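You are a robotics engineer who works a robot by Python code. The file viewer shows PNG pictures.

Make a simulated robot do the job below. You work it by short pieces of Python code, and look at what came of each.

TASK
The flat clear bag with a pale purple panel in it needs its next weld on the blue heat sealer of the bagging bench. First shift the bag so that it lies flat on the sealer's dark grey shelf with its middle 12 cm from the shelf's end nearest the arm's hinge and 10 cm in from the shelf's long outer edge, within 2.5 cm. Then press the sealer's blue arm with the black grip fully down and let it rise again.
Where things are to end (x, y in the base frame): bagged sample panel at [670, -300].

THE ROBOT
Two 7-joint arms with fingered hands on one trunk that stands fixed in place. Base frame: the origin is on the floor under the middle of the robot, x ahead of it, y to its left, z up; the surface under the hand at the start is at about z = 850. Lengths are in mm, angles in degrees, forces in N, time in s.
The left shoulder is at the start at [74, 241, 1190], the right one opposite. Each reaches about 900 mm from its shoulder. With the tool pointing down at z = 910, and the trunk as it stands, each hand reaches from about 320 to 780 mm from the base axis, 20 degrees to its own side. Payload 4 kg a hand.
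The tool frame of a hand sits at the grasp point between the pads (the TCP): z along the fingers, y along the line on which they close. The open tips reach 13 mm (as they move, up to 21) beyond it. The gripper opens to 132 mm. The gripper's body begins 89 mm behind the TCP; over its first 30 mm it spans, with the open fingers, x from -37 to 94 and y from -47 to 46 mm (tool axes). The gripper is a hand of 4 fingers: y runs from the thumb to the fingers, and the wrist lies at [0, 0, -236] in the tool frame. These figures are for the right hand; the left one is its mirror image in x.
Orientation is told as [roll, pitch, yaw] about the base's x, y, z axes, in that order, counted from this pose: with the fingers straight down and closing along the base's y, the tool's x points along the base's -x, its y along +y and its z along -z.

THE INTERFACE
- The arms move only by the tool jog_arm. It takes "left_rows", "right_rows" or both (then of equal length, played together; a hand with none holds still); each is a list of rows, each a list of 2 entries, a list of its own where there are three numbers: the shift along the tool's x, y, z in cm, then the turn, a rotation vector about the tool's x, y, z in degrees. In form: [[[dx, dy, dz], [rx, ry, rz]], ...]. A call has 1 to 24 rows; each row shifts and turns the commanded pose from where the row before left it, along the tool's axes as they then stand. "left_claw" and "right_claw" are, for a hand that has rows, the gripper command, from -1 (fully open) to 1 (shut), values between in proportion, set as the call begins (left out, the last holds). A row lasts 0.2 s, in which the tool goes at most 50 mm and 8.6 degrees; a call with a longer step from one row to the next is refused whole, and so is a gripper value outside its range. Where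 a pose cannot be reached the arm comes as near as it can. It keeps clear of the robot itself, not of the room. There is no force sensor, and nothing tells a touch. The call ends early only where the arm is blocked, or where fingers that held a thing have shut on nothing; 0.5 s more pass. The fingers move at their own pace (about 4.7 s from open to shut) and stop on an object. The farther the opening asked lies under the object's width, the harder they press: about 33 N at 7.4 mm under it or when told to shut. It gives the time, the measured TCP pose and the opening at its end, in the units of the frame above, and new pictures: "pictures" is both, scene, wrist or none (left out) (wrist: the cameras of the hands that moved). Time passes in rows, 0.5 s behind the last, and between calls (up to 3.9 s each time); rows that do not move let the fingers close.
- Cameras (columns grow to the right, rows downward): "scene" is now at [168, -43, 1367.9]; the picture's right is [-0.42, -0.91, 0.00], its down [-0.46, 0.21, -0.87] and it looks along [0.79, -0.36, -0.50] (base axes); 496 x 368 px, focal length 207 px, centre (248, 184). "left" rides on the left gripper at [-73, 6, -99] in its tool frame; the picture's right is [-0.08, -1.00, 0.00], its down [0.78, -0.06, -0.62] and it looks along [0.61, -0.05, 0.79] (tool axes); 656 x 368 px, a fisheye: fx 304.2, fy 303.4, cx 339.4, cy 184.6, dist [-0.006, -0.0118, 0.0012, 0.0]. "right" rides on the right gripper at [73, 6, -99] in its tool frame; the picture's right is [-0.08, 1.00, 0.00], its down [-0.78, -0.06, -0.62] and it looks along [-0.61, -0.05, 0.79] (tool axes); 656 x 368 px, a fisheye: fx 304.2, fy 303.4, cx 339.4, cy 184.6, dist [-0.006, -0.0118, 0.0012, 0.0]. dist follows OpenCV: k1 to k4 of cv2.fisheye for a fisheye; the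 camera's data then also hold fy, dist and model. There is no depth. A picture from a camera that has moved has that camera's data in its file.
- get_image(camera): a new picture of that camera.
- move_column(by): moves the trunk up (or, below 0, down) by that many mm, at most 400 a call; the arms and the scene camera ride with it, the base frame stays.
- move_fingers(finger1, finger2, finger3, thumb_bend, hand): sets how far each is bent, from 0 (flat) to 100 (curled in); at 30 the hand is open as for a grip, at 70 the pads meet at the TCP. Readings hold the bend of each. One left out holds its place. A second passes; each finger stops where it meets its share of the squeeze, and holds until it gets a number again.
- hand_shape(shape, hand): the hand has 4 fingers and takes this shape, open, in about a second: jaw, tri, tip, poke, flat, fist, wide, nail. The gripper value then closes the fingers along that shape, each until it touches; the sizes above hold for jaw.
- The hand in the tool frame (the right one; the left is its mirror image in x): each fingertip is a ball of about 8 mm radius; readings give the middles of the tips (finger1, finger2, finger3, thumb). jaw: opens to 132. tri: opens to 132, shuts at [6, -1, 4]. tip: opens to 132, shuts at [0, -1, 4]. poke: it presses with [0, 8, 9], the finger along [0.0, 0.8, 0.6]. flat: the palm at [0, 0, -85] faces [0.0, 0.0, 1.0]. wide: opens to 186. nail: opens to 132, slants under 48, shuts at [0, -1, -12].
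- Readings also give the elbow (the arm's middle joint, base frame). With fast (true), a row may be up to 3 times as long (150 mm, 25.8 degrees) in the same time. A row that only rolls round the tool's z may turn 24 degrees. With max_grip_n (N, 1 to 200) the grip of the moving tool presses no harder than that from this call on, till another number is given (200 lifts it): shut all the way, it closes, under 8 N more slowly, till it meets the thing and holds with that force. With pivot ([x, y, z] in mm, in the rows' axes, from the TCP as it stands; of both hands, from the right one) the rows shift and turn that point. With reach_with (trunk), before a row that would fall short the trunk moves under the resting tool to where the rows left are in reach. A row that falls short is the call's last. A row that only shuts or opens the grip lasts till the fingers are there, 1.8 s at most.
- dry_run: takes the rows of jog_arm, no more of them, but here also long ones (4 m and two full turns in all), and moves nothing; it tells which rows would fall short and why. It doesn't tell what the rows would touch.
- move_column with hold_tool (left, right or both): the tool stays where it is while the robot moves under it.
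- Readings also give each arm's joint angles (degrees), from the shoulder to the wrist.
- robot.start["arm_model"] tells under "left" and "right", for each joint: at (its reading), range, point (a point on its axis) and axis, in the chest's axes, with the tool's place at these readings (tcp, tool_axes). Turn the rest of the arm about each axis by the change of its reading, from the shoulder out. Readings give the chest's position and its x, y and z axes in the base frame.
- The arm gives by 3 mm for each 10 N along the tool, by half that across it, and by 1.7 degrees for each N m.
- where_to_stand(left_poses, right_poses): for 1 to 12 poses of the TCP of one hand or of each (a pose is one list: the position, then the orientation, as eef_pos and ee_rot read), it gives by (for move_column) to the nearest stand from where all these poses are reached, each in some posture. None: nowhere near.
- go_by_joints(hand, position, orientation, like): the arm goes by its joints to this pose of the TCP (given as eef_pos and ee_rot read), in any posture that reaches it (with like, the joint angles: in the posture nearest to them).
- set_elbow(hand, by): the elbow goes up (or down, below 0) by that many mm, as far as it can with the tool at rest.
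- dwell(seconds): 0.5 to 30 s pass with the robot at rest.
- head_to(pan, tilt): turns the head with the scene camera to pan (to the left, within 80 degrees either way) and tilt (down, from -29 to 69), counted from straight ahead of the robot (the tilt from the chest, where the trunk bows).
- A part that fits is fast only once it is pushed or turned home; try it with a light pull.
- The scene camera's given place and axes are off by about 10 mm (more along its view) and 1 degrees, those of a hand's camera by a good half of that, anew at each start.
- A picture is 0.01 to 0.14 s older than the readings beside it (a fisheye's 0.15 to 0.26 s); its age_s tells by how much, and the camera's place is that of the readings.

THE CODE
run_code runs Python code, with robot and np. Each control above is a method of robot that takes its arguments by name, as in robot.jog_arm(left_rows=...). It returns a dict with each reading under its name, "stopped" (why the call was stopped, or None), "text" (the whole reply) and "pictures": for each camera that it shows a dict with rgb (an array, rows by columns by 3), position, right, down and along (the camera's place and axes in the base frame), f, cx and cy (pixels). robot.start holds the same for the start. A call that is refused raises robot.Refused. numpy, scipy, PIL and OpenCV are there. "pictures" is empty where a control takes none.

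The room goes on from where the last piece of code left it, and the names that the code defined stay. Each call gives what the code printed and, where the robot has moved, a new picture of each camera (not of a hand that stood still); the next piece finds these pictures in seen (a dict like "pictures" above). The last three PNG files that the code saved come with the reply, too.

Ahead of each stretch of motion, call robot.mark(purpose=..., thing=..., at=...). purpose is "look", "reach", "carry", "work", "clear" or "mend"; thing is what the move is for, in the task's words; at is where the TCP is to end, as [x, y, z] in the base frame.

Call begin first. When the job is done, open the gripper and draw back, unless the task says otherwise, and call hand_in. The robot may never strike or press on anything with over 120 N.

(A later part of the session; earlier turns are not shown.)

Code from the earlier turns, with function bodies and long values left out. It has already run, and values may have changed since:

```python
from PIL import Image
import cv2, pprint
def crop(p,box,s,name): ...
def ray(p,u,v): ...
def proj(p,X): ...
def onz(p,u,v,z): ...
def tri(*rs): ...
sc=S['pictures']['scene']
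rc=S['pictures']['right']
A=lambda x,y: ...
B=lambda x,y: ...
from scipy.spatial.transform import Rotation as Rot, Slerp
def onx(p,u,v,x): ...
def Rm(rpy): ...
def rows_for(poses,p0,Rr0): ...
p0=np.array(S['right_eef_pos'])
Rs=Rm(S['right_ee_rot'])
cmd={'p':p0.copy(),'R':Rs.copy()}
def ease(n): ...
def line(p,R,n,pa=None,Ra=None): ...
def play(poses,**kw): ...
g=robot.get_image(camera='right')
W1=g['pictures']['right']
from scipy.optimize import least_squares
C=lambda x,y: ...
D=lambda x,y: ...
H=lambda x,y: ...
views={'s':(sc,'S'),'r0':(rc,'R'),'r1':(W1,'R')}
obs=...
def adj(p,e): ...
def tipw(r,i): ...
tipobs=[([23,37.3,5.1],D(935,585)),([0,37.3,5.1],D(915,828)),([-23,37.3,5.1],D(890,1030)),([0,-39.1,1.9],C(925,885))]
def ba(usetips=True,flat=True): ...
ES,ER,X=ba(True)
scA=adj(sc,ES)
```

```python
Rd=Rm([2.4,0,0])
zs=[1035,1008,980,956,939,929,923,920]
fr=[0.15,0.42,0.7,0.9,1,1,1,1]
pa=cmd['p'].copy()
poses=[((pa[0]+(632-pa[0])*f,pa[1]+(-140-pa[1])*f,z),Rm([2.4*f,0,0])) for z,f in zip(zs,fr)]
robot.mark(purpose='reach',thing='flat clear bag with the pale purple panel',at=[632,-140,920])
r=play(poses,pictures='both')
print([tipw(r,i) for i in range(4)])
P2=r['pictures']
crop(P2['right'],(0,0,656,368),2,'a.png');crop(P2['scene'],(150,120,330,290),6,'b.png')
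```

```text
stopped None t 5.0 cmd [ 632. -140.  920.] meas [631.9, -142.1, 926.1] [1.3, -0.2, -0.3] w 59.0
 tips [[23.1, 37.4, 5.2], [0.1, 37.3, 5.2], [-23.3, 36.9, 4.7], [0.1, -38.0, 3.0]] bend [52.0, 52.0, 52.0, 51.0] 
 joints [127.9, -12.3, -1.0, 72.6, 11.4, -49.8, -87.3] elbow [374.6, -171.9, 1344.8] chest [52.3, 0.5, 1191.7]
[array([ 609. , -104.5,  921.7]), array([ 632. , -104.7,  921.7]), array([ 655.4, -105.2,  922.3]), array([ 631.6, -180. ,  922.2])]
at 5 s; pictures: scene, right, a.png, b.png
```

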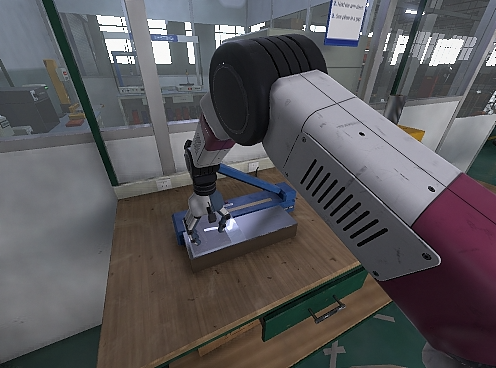

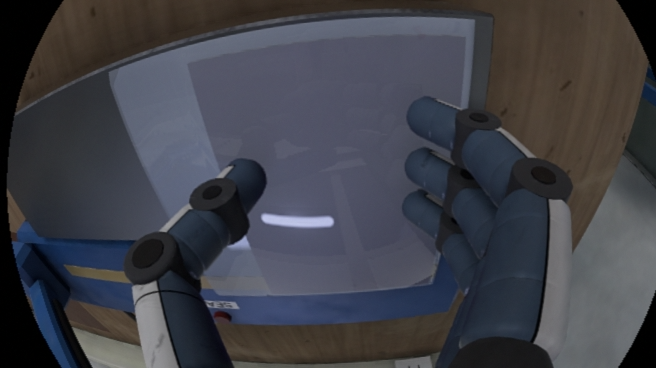

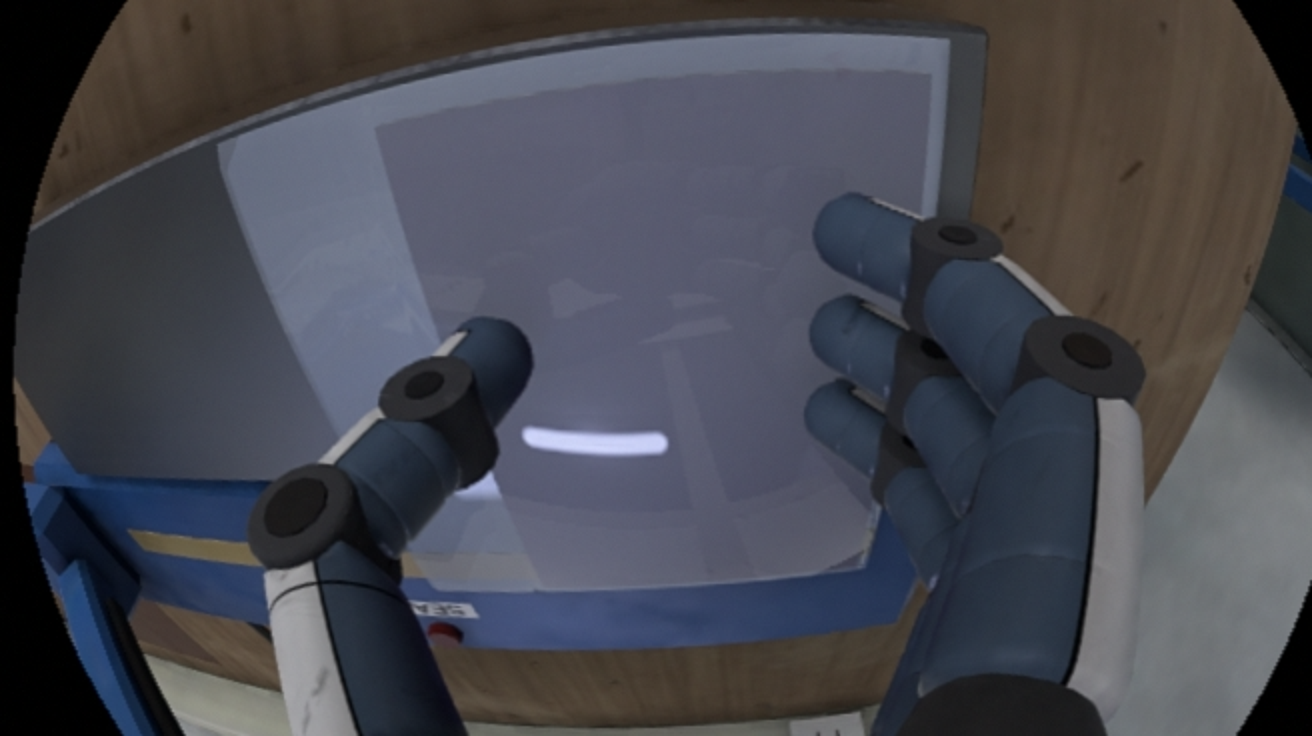

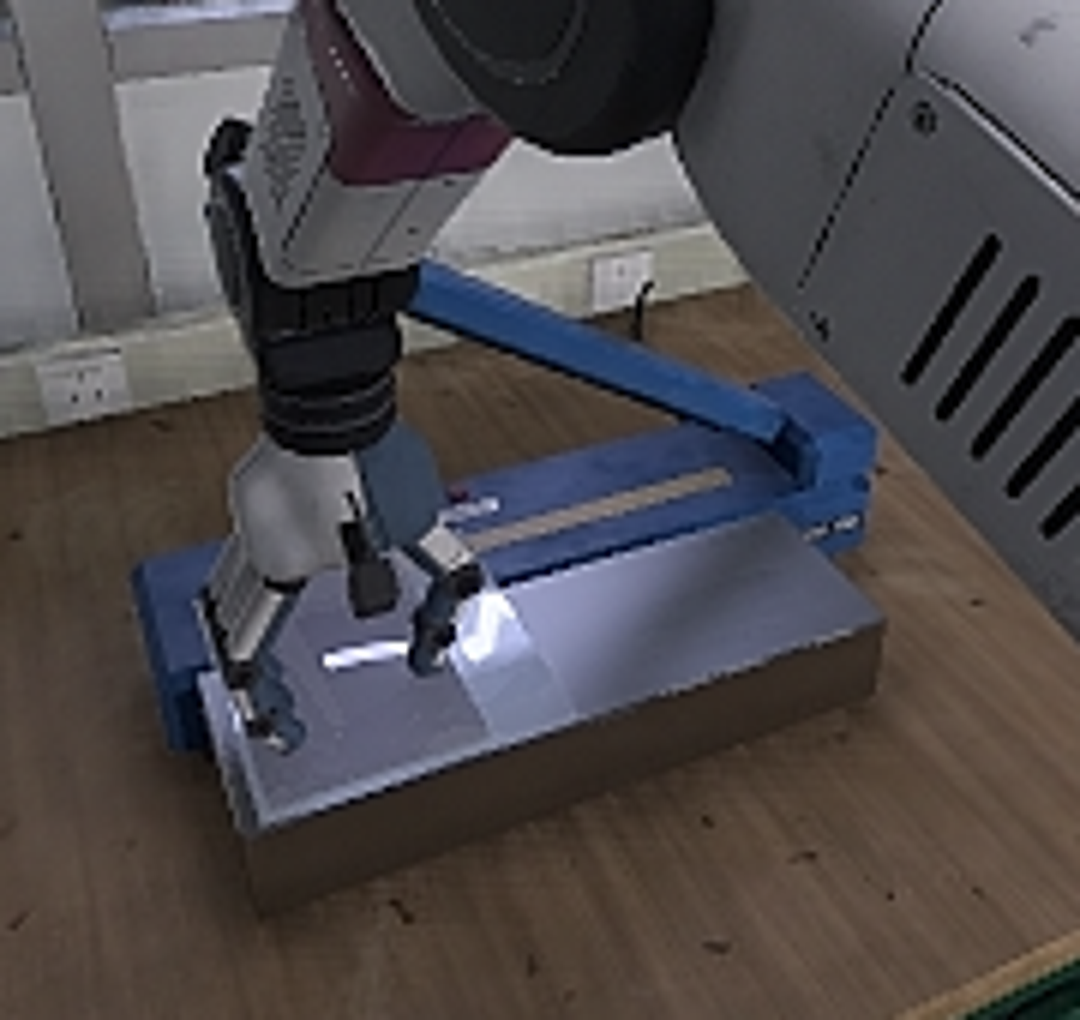

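```python
g=robot.get_image(camera='right');W2=g['pictures']['right'];print(g.keys(),W2['position'],P2['right']['position'])
s2=robot.get_image(camera='scene')['pictures']['scene'];print(s2['position'],s2['along']*100,sc['along']*100)
a=Image.fromarray(sc['rgb']).crop((170,130,310,230)).resize((980,700),Image.BICUBIC)
b=Image.fromarray(s2['rgb']).crop((170,130,310,230)).resize((980,700),Image.BICUBIC)
Image.fromarray(np.vstack([np.array(a),np.array(b)])).save('a.png')
def ortho(p,z,name,x0=540,x1=830,y0=-520,y1=-20,s=2.4,marks=()):
    xs=x1-np.arange(int((x1-x0)*s))/s; ys=y1-np.arange(int((y1-y0)*s))/s
    XX,YY=np.meshgrid(xs,ys,indexing='ij')
    uv=proj(p,np.stack([XX,YY,np.full_like(XX,z)],-1))
    im=cv2.remap(p['rgb'],(uv[0]-.5).astype('f4'),(uv[1]-.5).astype('f4'),cv2.INTER_CUBIC)
    for x in range(550,x1,50):
        cv2.line(im,(0,int((x1-x)*s)),(15,int((x1-x)*s)),(255,255,0));cv2.putText(im,str(x),(16,int((x1-x)*s)),0,.4,(255,255,0))
    for y in range(-500,y1,50):
        cv2.line(im,(int((y1-y)*s),0),(int((y1-y)*s),15),(255,255,0));cv2.putText(im,str(y),(int((y1-y)*s),25),0,.4,(255,255,0))
    for m in marks: cv2.drawMarker(im,(int((y1-m[1])*s),int((x1-m[0])*s)),(255,0,0),0,10)
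    Image.fromarray(im).save(name)
ortho(adj(W2,ER),910,'b.png',marks=[v for k,v in X.items() if k.startswith(('shelf','bag','panel','red'))])
```

```text
dict_keys(['stopped', 'text', 'taken', 'pictures']) [ 559.4 -138.3 1024.2] [ 559.4 -138.3 1024.2]
[ 166.6  -42.5 1367.8] [ 78.8 -36.  -50. ] [ 78.7 -36.  -50.1]
at 5 s; pictures: a.png, b.png
```

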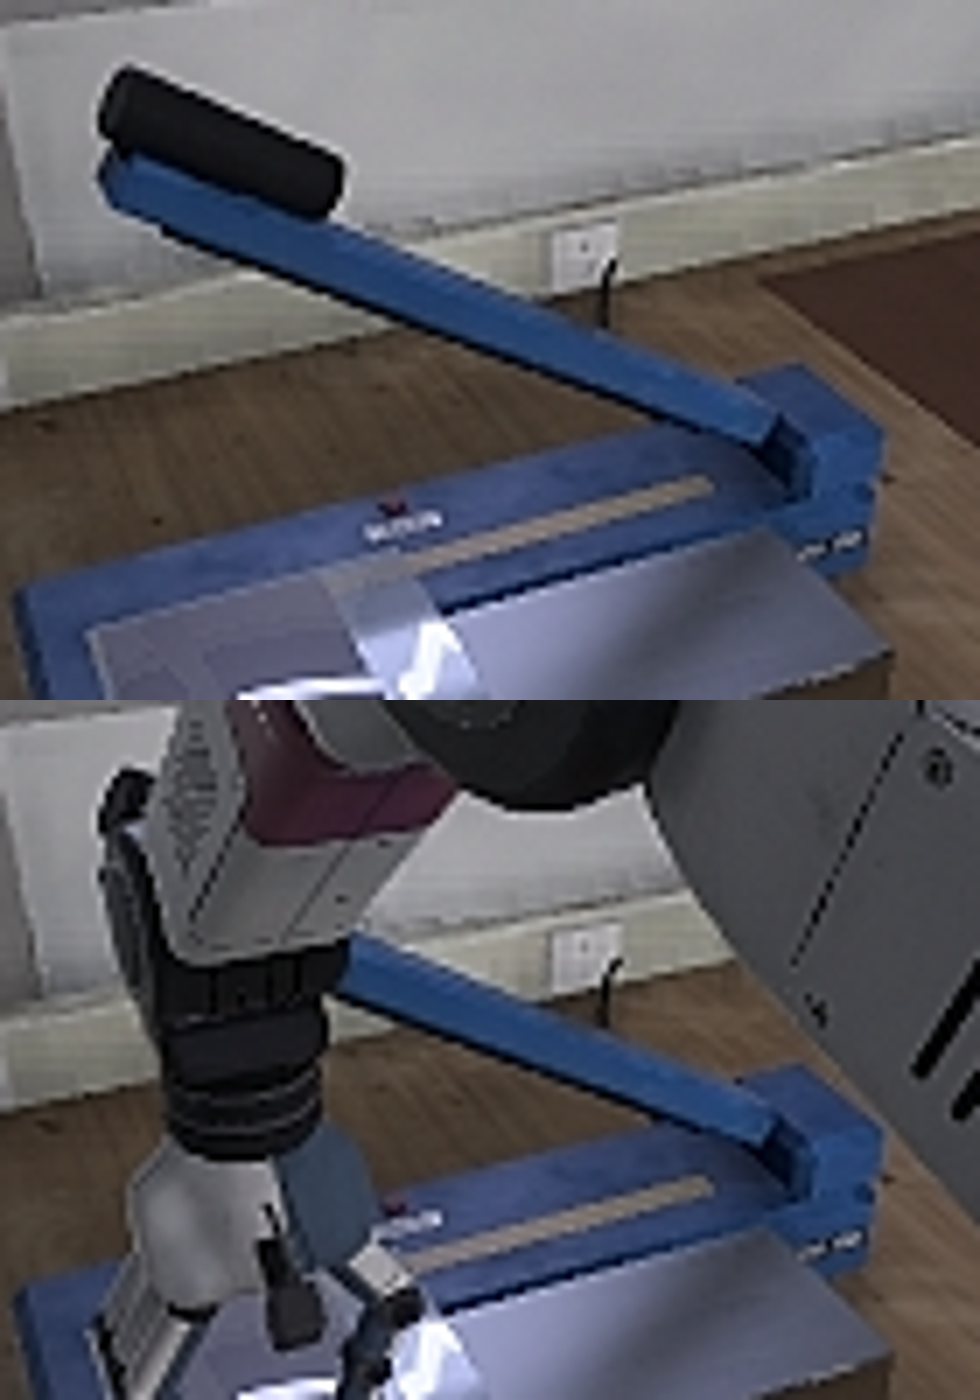

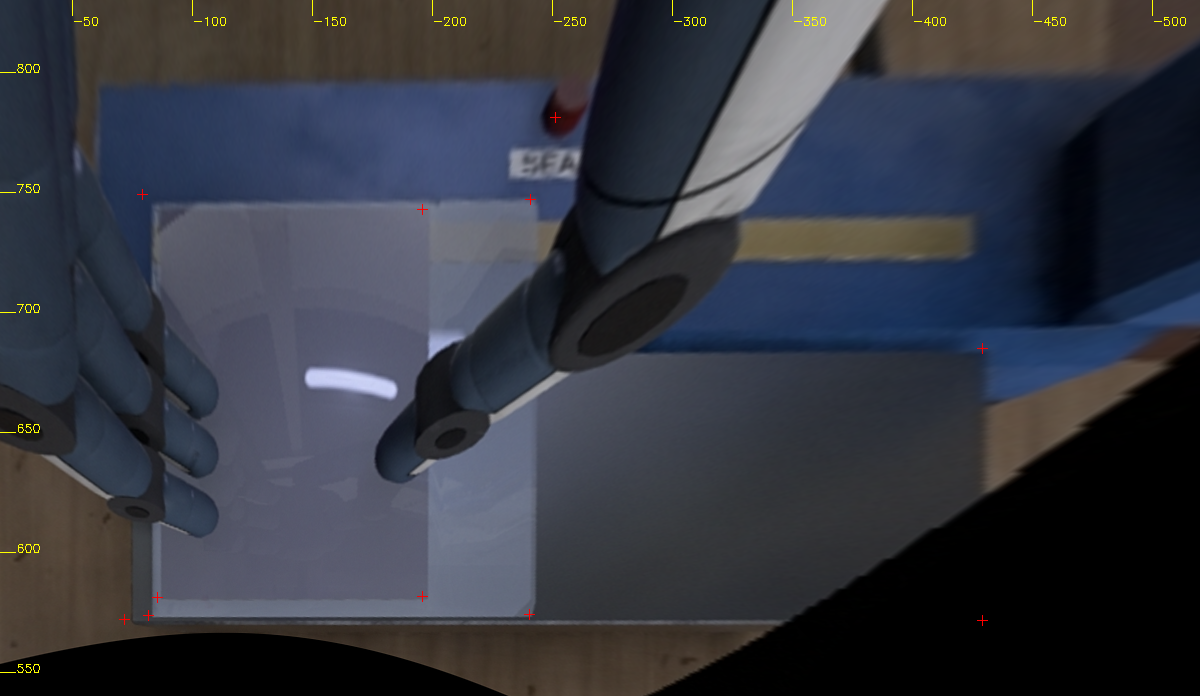

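```python
robot.mark(purpose='work',thing='flat clear bag with the pale purple panel',at=[640,-285,926])
Rd=Rm([1.8,0,0])
poses=[((632,-145,922.7),Rd),((632.5,-156,922.7),Rd),((633.3,-171,922.7),Rd),((634,-186,922.7),Rd)]
r=play(poses,pictures='both')
print([tipw(r,i) for i in range(4)])
W3=robot.get_image(camera='right')['pictures']['right']
ortho(adj(W3,ER),910,'b.png',marks=[v for k,v in X.items() if k.startswith(('shelf','bag','panel','red'))])
```

```text
stopped None t 6.3 cmd [ 634.  -186.   922.7] meas [636.9, -183.9, 928.1] [1.2, 0.0, -0.2] w 59.2
 tips [[23.1, 37.4, 5.2], [0.1, 37.3, 5.2], [-23.3, 36.9, 4.7], [0.3, -39.8, 4.3]] bend [52.0, 52.0, 52.0, 53.0] 
 joints [128.1, -8.7, -3.5, 73.7, 11.7, -49.3, -92.0] elbow [374.8, -189.5, 1346.5] chest [52.8, 0.9, 1191.7]
[array([ 613.9, -146.3,  923.7]), array([ 636.9, -146.5,  923.7]), array([ 660.3, -147. ,  924.2]), array([ 636.5, -223.6,  923. ])]
at 7 s; pictures: scene, right, b.png
```

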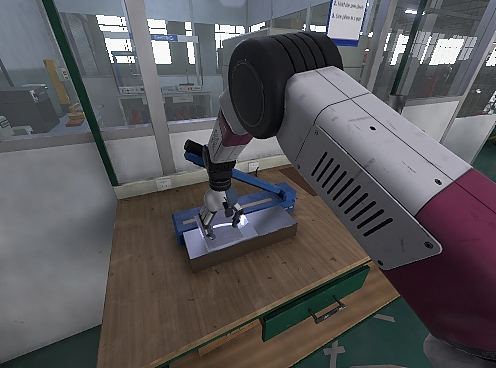

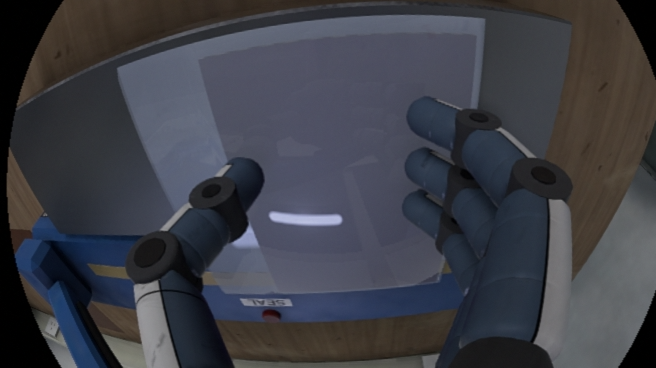

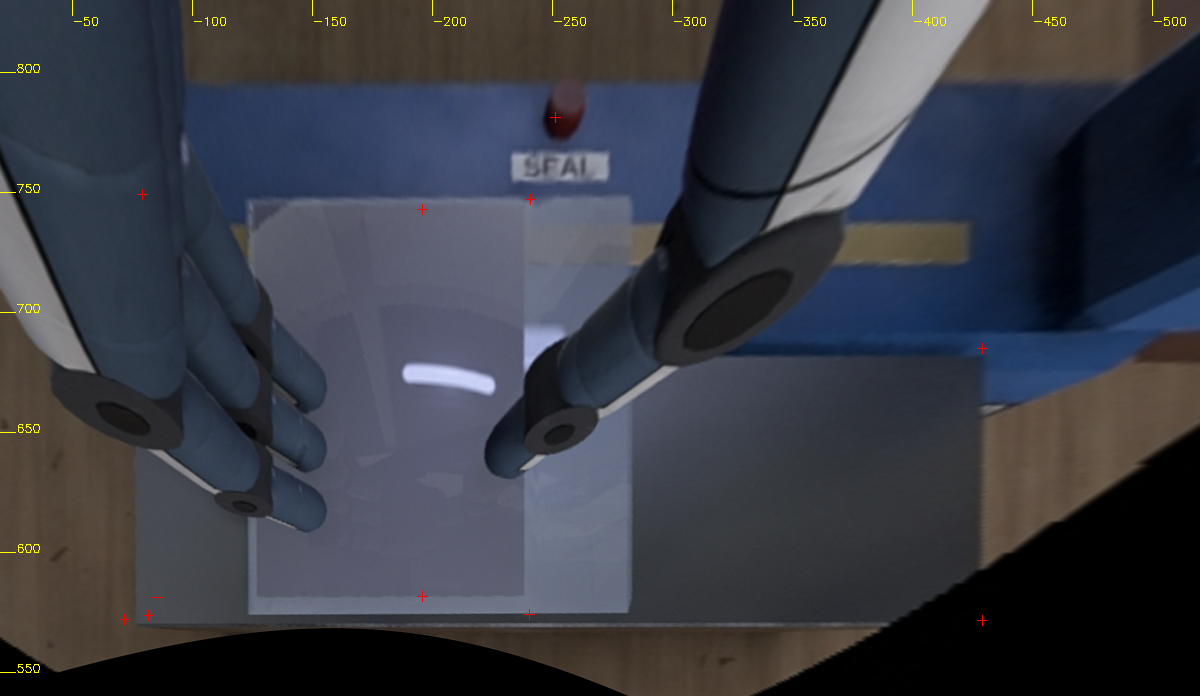

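```python
robot.mark(purpose='work',thing='flat clear bag with the pale purple panel',at=[642,-294,926])
r=play(line((642,-294,922.7),Rd,8),pictures='both')
print([tipw(r,i) for i in range(4)])
W4=robot.get_image(camera='right')['pictures']['right']
ortho(adj(W4,ER),910,'b.png',marks=[v for k,v in X.items() if k.startswith(('shelf','red'))]+[(670,-300)])
```

```text
stopped None t 8.8 cmd [ 642.  -294.   922.7] meas [644.0, -294.8, 928.2] [1.1, 0.1, -0.1] w 62.2
 tips [[23.1, 37.4, 5.2], [0.1, 37.3, 5.2], [-23.3, 36.9, 4.7], [0.1, -41.2, 2.6]] bend [52.0, 52.0, 52.0, 50.0] 
 joints [126.6, 2.6, -6.5, 71.0, 7.0, -50.7, -100.0] elbow [382.4, -260.4, 1344.3] chest [53.0, 0.1, 1191.4]
[array([ 621. , -257.3,  923.8]), array([ 644. , -257.4,  923.7]), array([ 667.4, -257.9,  924.2]), array([ 643.8, -335.9,  924.8])]
at 9 s; pictures: scene, right, b.png
```

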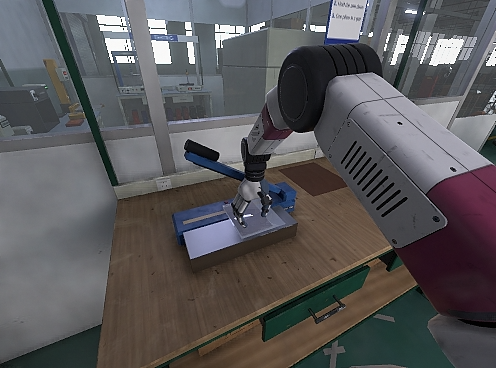

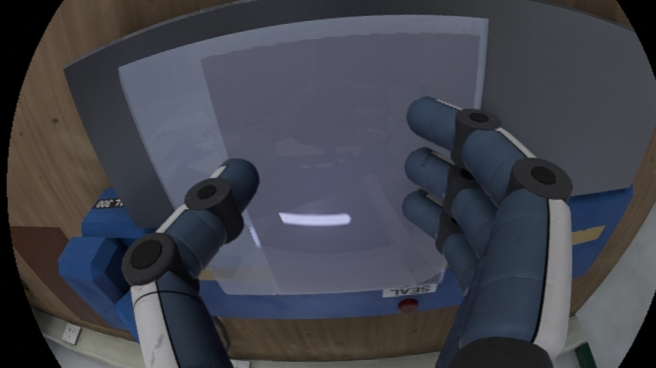

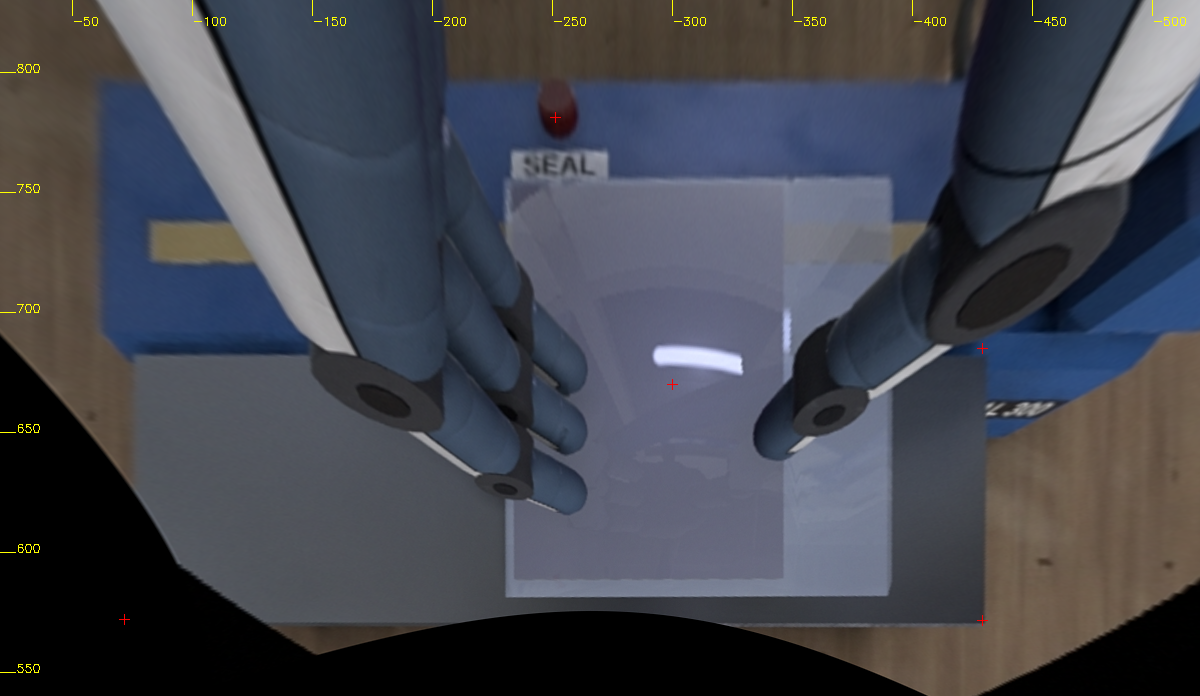

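```python
print('pad end',onx(scA,*A(232,266),730))
HY,HZ,TH=-472.,924.,32.
def arcpose(th,off,x=732,L=375,pit=-15,rollth=None):
    t=np.radians(th);n=60.5+off
    p=np.array([x,HY+L*np.cos(t)-n*np.sin(t),HZ+L*np.sin(t)+n*np.cos(t)])
    return p,Rot.from_euler('x',th if rollth is None else rollth,degrees=True).as_matrix()@Rm([0,pit,0])
pe,Re=arcpose(TH,30);print(pe)
Pb=np.array([cmd['p'],(636,-294,1110),(630,-262,1262),pe])
tt=np.linspace(0,1,400)[:,None]
cur=(1-tt)**3*Pb[0]+3*(1-tt)**2*tt*Pb[1]+3*(1-tt)*tt**2*Pb[2]+tt**3*Pb[3]
sl_=np.r_[0,np.cumsum(np.linalg.norm(np.diff(cur,axis=0),axis=1))];print(sl_[-1])
sl=Slerp([0,1],Rot.from_matrix([cmd['R'],Re]))
up=[]
for s in ease(12):
    p=np.array([np.interp(s*sl_[-1],sl_,cur[:,i]) for i in range(3)])
    up.append((p,sl(np.clip((s-0.07)/0.85,0,1)).as_matrix()))
def segd(P,a,b):
    a=np.array(a,float);b=np.array(b,float);t=np.clip((P-a)@(b-a)/((b-a)@(b-a)),0,1);return np.linalg.norm(P-a-t*(b-a))
hp=[np.array([x,y,z]) for x in(-40,0,40) for y,z in((0,13),(45,5),(-45,5),(65,-35),(-65,-35),(46,-90),(-46,-90),(0,-138))]+[np.array([-55,0,-236])]
for p,R in up:
    print(p,round(min(min(segd(p+R@h,(730,-460,932),(730,-122,1144)),segd(p+R@h,(730,-214,1125),(730,-129,1176))) for h in hp)-18))
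arc=[arcpose(th,0) for th in (32,26,20,14,8,2,-2)]
print(robot.dry_run(right_rows=rows_for(up+arc,cmd['p'],cmd['R']))['text'])
```

```text
pad end [ 730.  -139.5 1118.2]
[ 732.  -201.9 1199.5]
377.05308084584857
[ 641.4 -293.9  941.6] 34
[ 640.6 -293.4  966.7] 32
[ 639.8 -292.2  997.4] 35
[ 639.2 -289.9 1032.5] 34
[ 639.4 -286.2 1070.8] 33
[ 641.  -280.5 1110.4] 36
[ 645.5 -272.  1149.4] 44
[ 655.1 -259.7 1184.4] 60
[ 673.3 -242.3 1208.4] 66
[ 697.  -224.2 1213.4] 57
[ 717.3 -210.9 1207.3] 39
[ 732.  -201.9 1199.5] 27
every row is in reach
right fingertips at the last pose, as now bent (base frame): [[711.0, -60.0, 960.0], [734.0, -59.0, 966.0], [756.0, -59.0, 971.0], [733.0, -138.0, 969.0]]
at 9 s; pictures: scene
```

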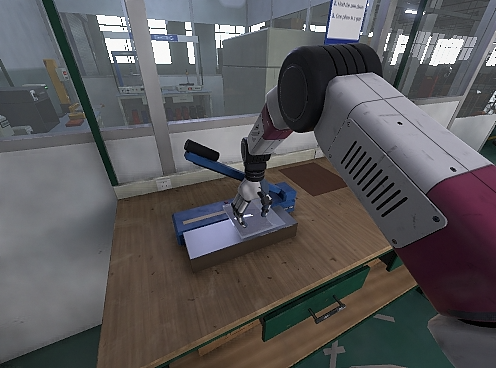

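```python
robot.mark(purpose='reach',thing="black grip of the sealer's blue arm",at=[float(v) for v in pe.round()])
r=play(up,right_claw=1.0,pictures='both')
W5=robot.get_image(camera='right')['pictures']['right'];s5=robot.get_image(camera='scene')['pictures']['scene']
def over(p,box,s,name,lines):
    im=np.array(Image.fromarray(p['rgb']).crop(box).resize(((box[2]-box[0])*s,(box[3]-box[1])*s),Image.BICUBIC))
    for a,b in lines:
        q=np.array([(proj(p,np.array(a)*(1-t)+np.array(b)*t)-box[:2])*s for t in np.linspace(0,1,20)]).astype(np.int32)
        cv2.polylines(im,[q],False,(255,0,0),1)
    Image.fromarray(im).save(name)
LN=[((730,-213.7,1125),(730,-128.8,1175.8)),((730,-459.5,932),(730,-122,1144))]
over(adj(W5,ER),(0,0,656,368),2,'a.png',LN);over(adj(s5,ES),(160,100,320,285),6,'b.png',LN)
ortho(adj(W5,ER),910,'c.png',marks=[v for k,v in X.items() if k.startswith(('shelf','red'))]+[(670,-300)])
```

```text
stopped None t 12.0 cmd [ 732.  -201.9 1199.5] meas [732.4, -203.2, 1200.7] [32.9, -12.3, -8.0] w 0.0
 tips [[23.2, 1.5, 5.6], [-0.3, 4.8, 6.9], [-22.8, 2.1, 5.3], [-0.5, -8.0, 3.8]] bend [72.0, 71.0, 72.0, 70.0] 
 joints [134.4, 10.3, 6.4, 42.1, 21.7, -74.8, -94.5] elbow [355.8, -296.3, 1378.5] chest [53.7, -0.5, 1191.7]
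at 12 s; pictures: scene, right, a.png, b.png, c.png
```

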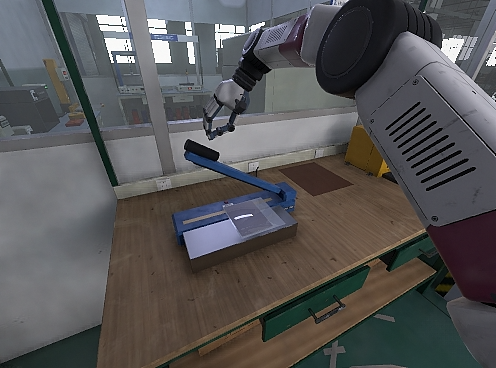

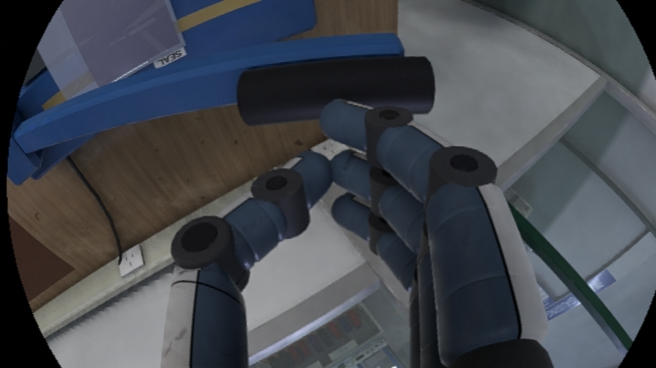

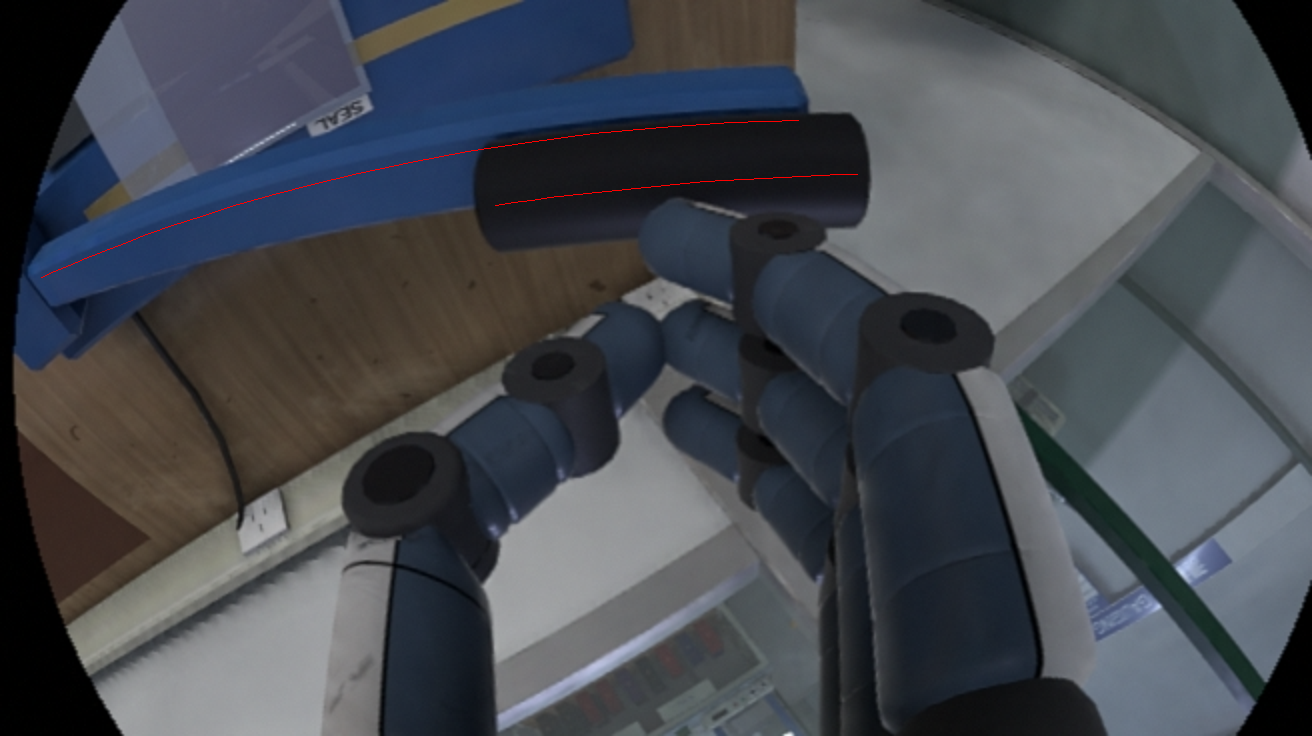

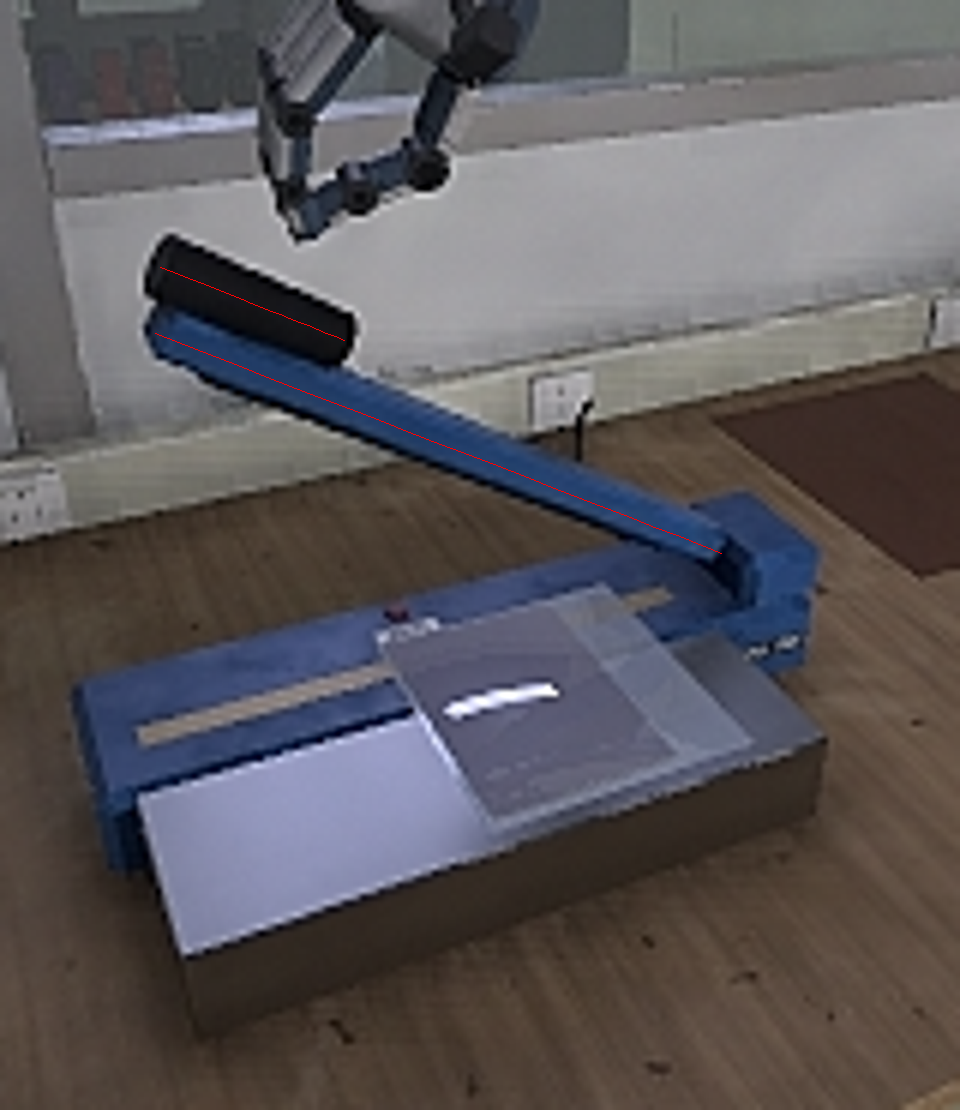

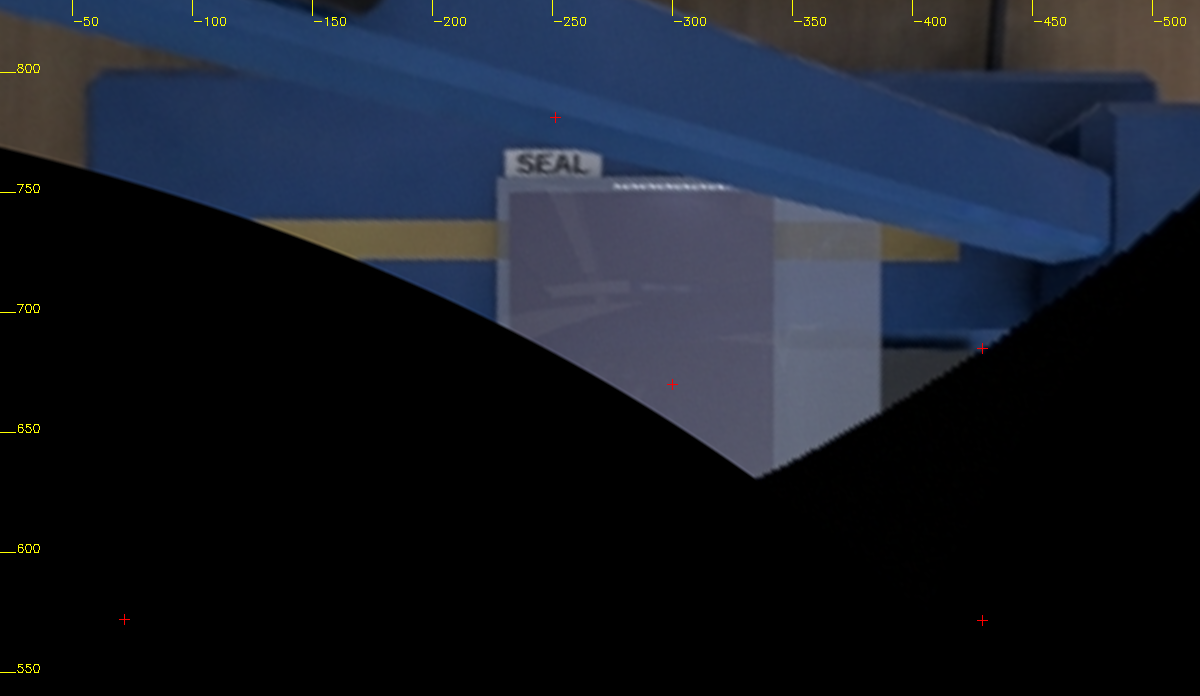

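```python
def along(s,x=731):  # s: mm from first contact
    return arcpose(TH,-s,x) if s<0 else arcpose(TH-np.degrees(s/380),0,x)
send=np.radians(33)*380
ss=[-18,-4,12,34,60,88,116,143,167,187,202,212,send]
poses=[along(s) for s in ss]
robot.mark(purpose='work',thing="black grip of the sealer's blue arm",at=[float(v) for v in poses[-1][0].round()])
r=play(poses,pictures='both')
print([tipw(r,i) for i in range(4)])
crop(r['pictures']['right'],(0,0,656,368),2,'a.png');crop(r['pictures']['scene'],(150,120,320,285),6,'b.png')
```

```text
stopped None t 15.2 cmd [731.  -96.  977.9] meas [731.1, -99.0, 991.8] [-1.3, -15.8, 0.4] w 0.0
 tips [[23.0, -11.0, -2.8], [0.5, 6.3, 3.2], [-23.4, -11.1, -3.9], [0.4, -3.9, 1.5]] bend [79.0, 71.0, 79.0, 72.0] 
 joints [124.9, -16.1, -1.3, 54.5, 5.1, -49.4, -78.4] elbow [374.5, -145.1, 1325.7] chest [51.3, -0.6, 1192.1]
[array([ 708.2, -110.1,  988.5]), array([731.5, -92.8, 988.4]), array([ 752.6, -109.9, 1002.2]), array([ 731.1, -102.9,  990.3])]
at 15 s; pictures: scene, right, a.png, b.png
```

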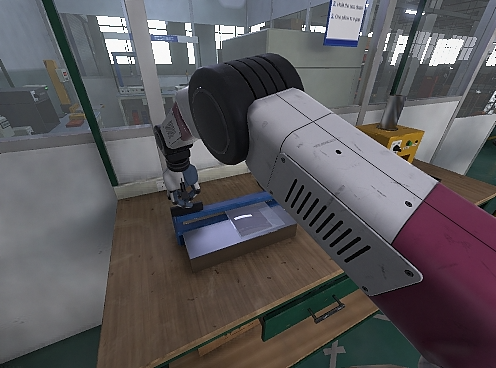

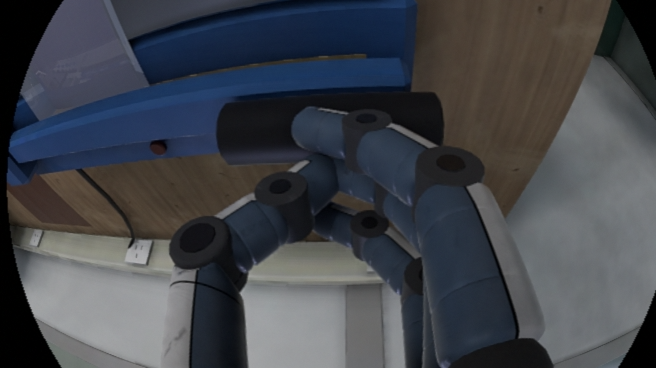

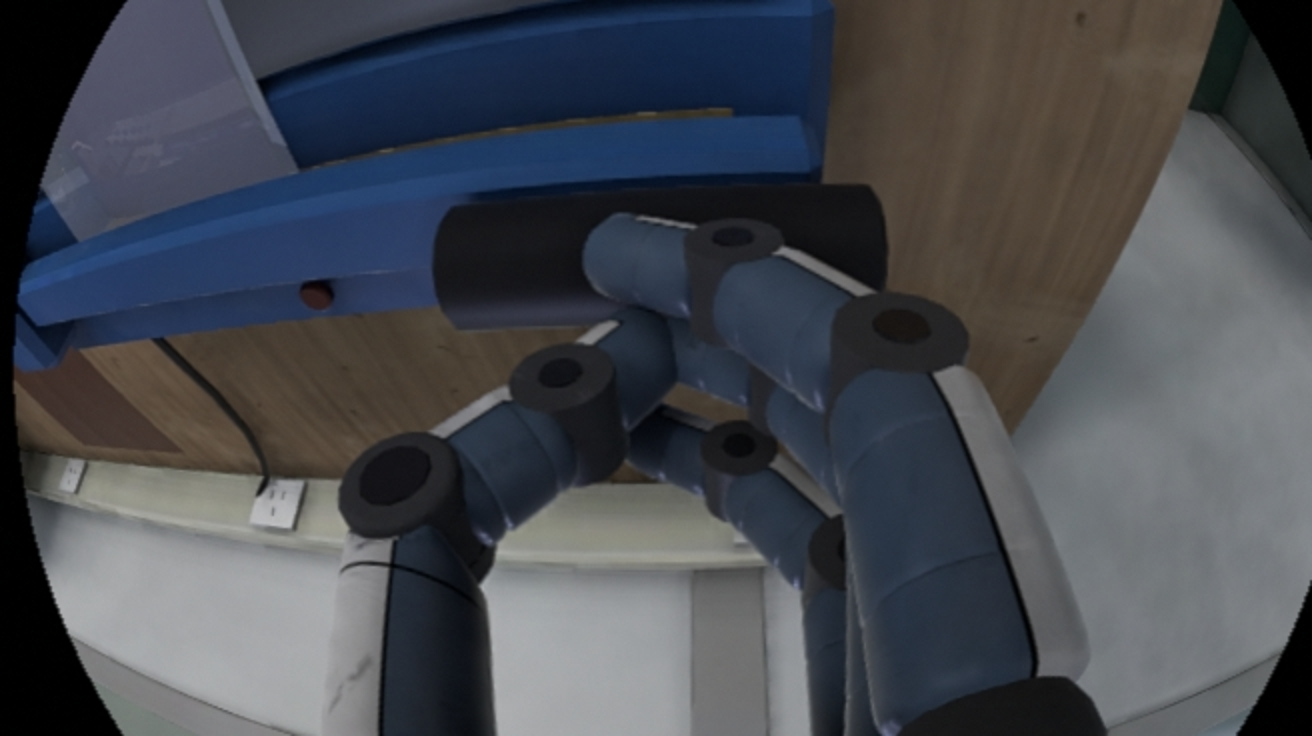

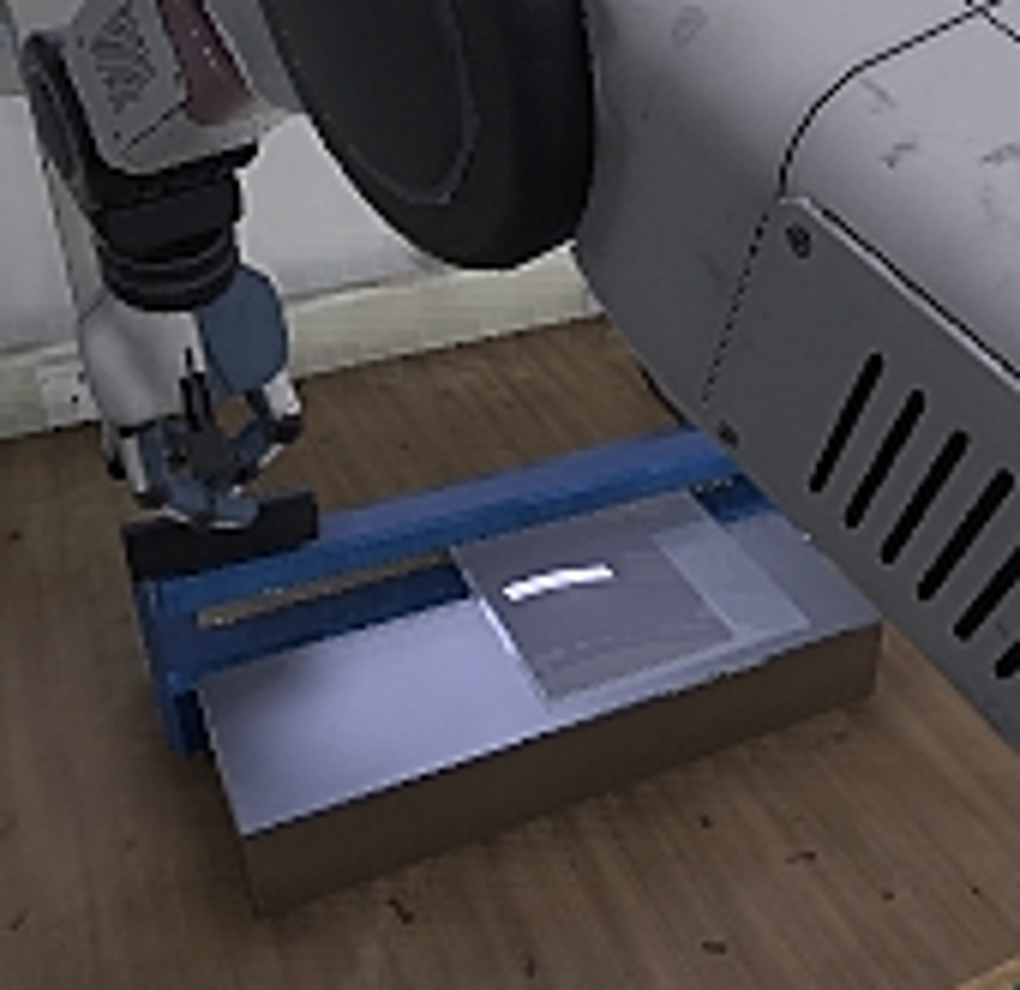

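```python
W6=robot.get_image(camera='right')['pictures']['right'];s6=robot.get_image(camera='scene')['pictures']['scene']
def tcp_from_cam(W):
    M=np.array([W['right'],W['down'],W['along']]).T;M0=np.array([rc['right'],rc['down'],rc['along']]).T
    R=M@M0.T@Rs
    return W['position']-R@np.array([73,6,-99.])
for W in (rc,W1,W2,W3,W4,W5,W6): print(tcp_from_cam(W))
def rotl(P,d):
    return np.array([P[0],HY,HZ])+Rot.from_euler('x',-d,degrees=True).apply(np.array(P)-[P[0],HY,HZ])
L2=[(rotl(a,32),rotl(b,32)) for a,b in LN]+[((721,-82,909),(721,-420,909))]
over(adj(W6,ER),(0,0,656,368),2,'a.png',L2);over(adj(s6,ES),(160,180,300,280),8,'b.png',L2)
crop(s6,(160,180,300,280),8,'c.png')
```

```text
[ 454.5 -395.8 1395.5]
[ 616.  -160.2 1049.1]
[ 632.7 -141.9  925.3]
[ 634.5 -187.   926.3]
[ 641.7 -295.7  926.6]
[ 732.1 -202.  1197.4]
[731.3 -97.7 990.2]
at 15 s; pictures: a.png, b.png, c.png
```

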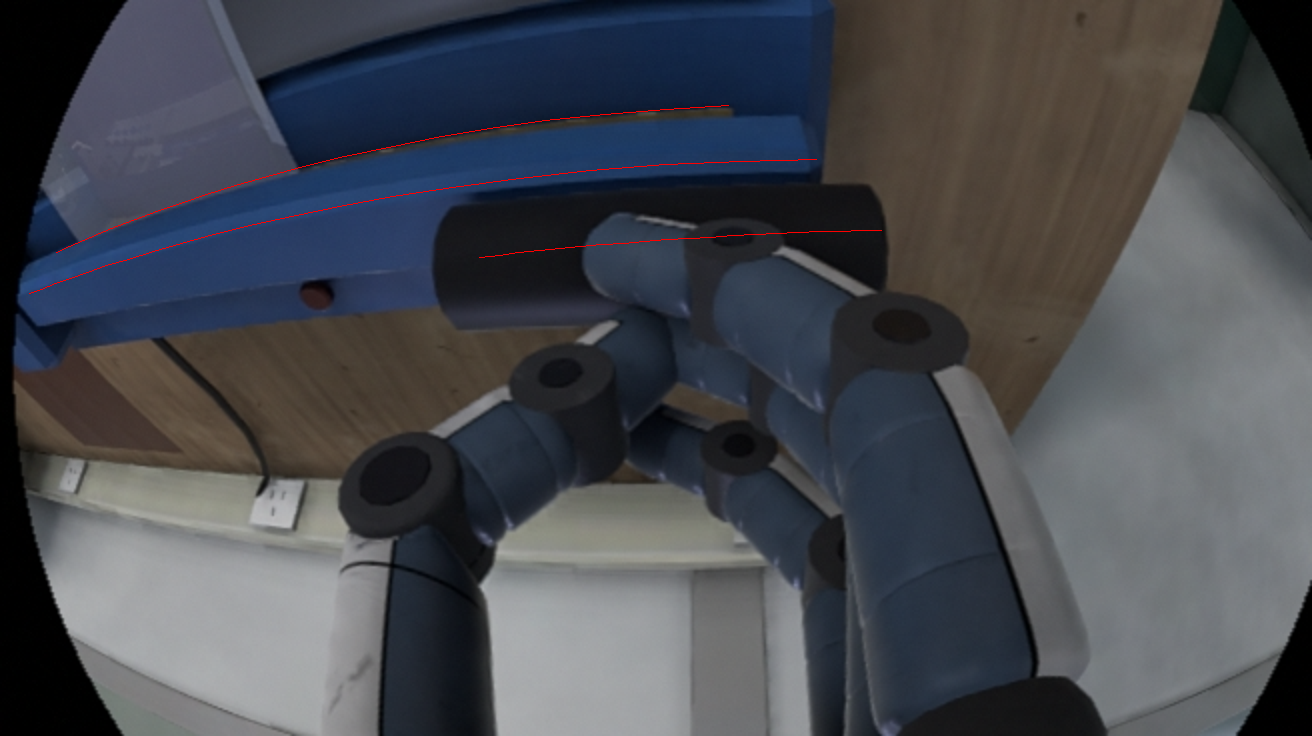

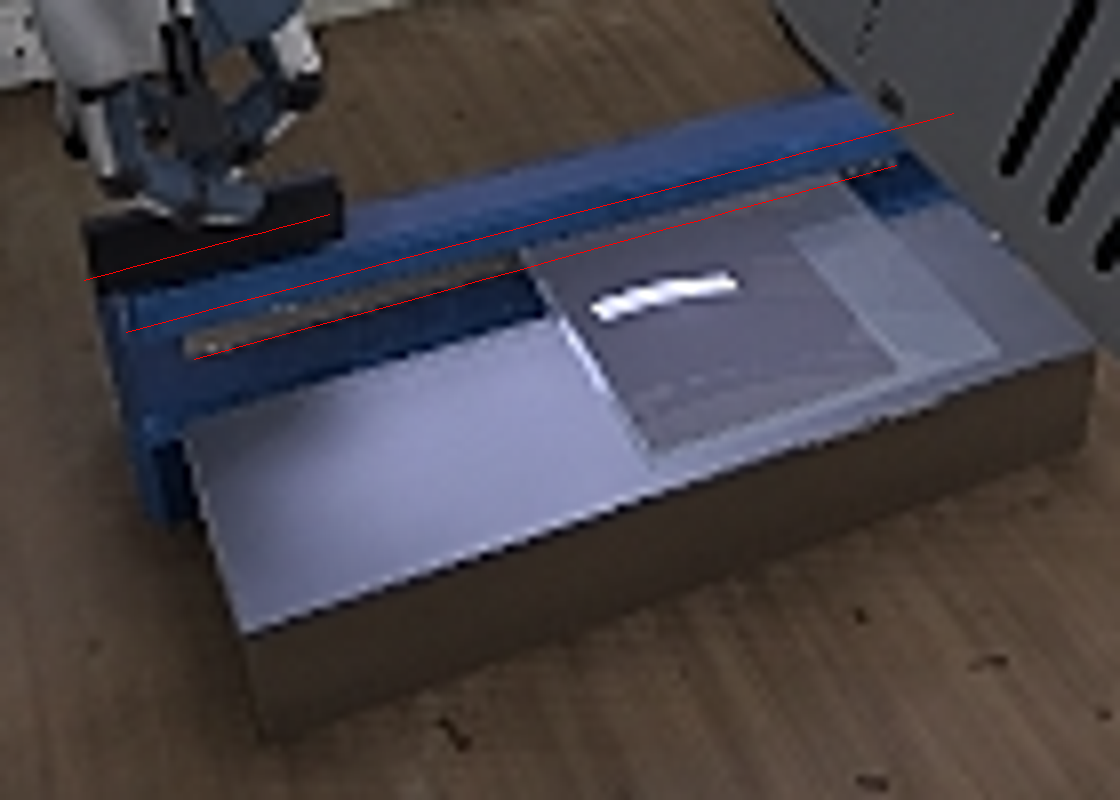

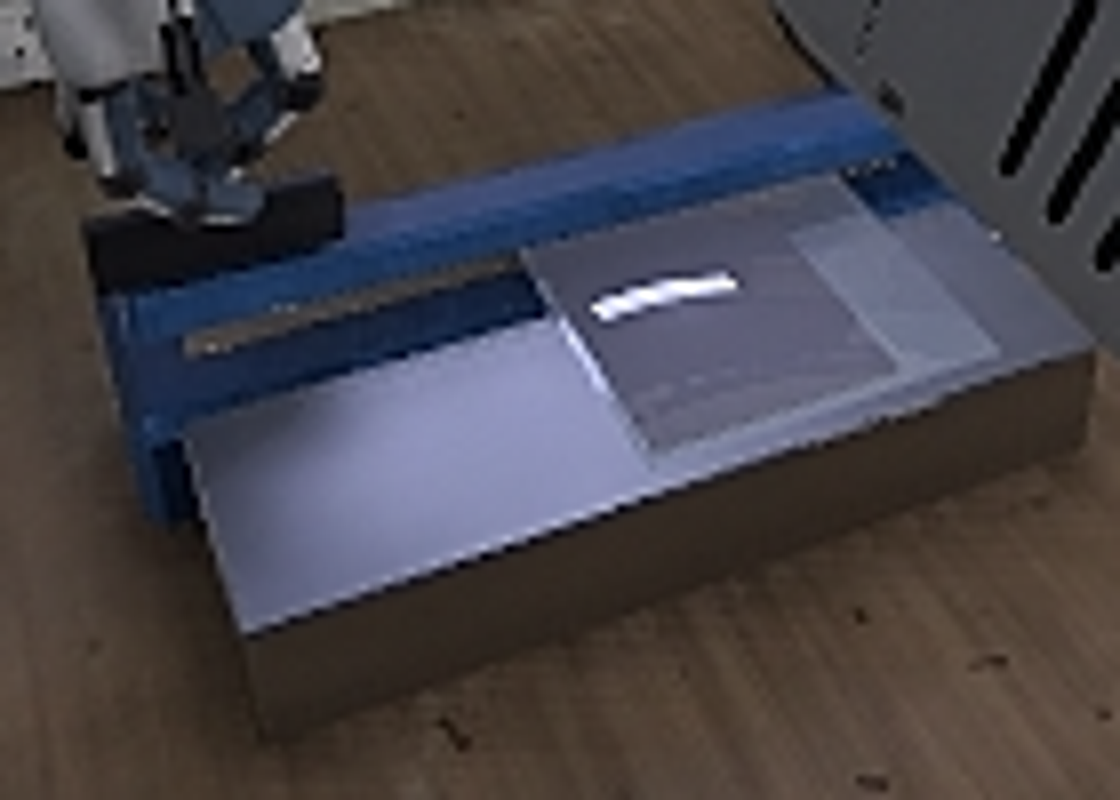

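```python
poses=[along(send+3),along(send+6)]
robot.mark(purpose='work',thing="black grip of the sealer's blue arm",at=[731,-96,985])
r=play(poses,pictures='both')
W7=robot.get_image(camera='right')['pictures']['right'];s7=robot.get_image(camera='scene')['pictures']['scene']
print(tcp_from_cam(W7),[tipw(r,i) for i in range(4)])
over(adj(W7,ER),(0,0,656,368),2,'a.png',L2);crop(s7,(160,180,300,280),8,'c.png')
```

```text
stopped None t 16.1 cmd [731.  -95.2 972. ] meas [731.2, -98.6, 991.4] [-2.1, -15.9, 0.6] w 0.0
 tips [[23.3, -11.8, -3.0], [0.5, 6.3, 3.2], [-23.3, -12.1, -2.6], [-0.6, -4.7, -0.5]] bend [80.0, 72.0, 80.0, 72.0] 
 joints [124.7, -15.4, 0.9, 54.1, 1.0, -49.5, -76.0] elbow [376.7, -148.9, 1326.3] chest [50.1, 0.4, 1192.3]
[731.7 -97.8 990.4] [array([ 708. , -110.5,  988.3]), array([731.6, -92.4, 988. ]), array([ 752.9, -110.4, 1000.7]), array([ 731.6, -103.3,  992.2])]
at 16 s; pictures: scene, a.png, c.png
```

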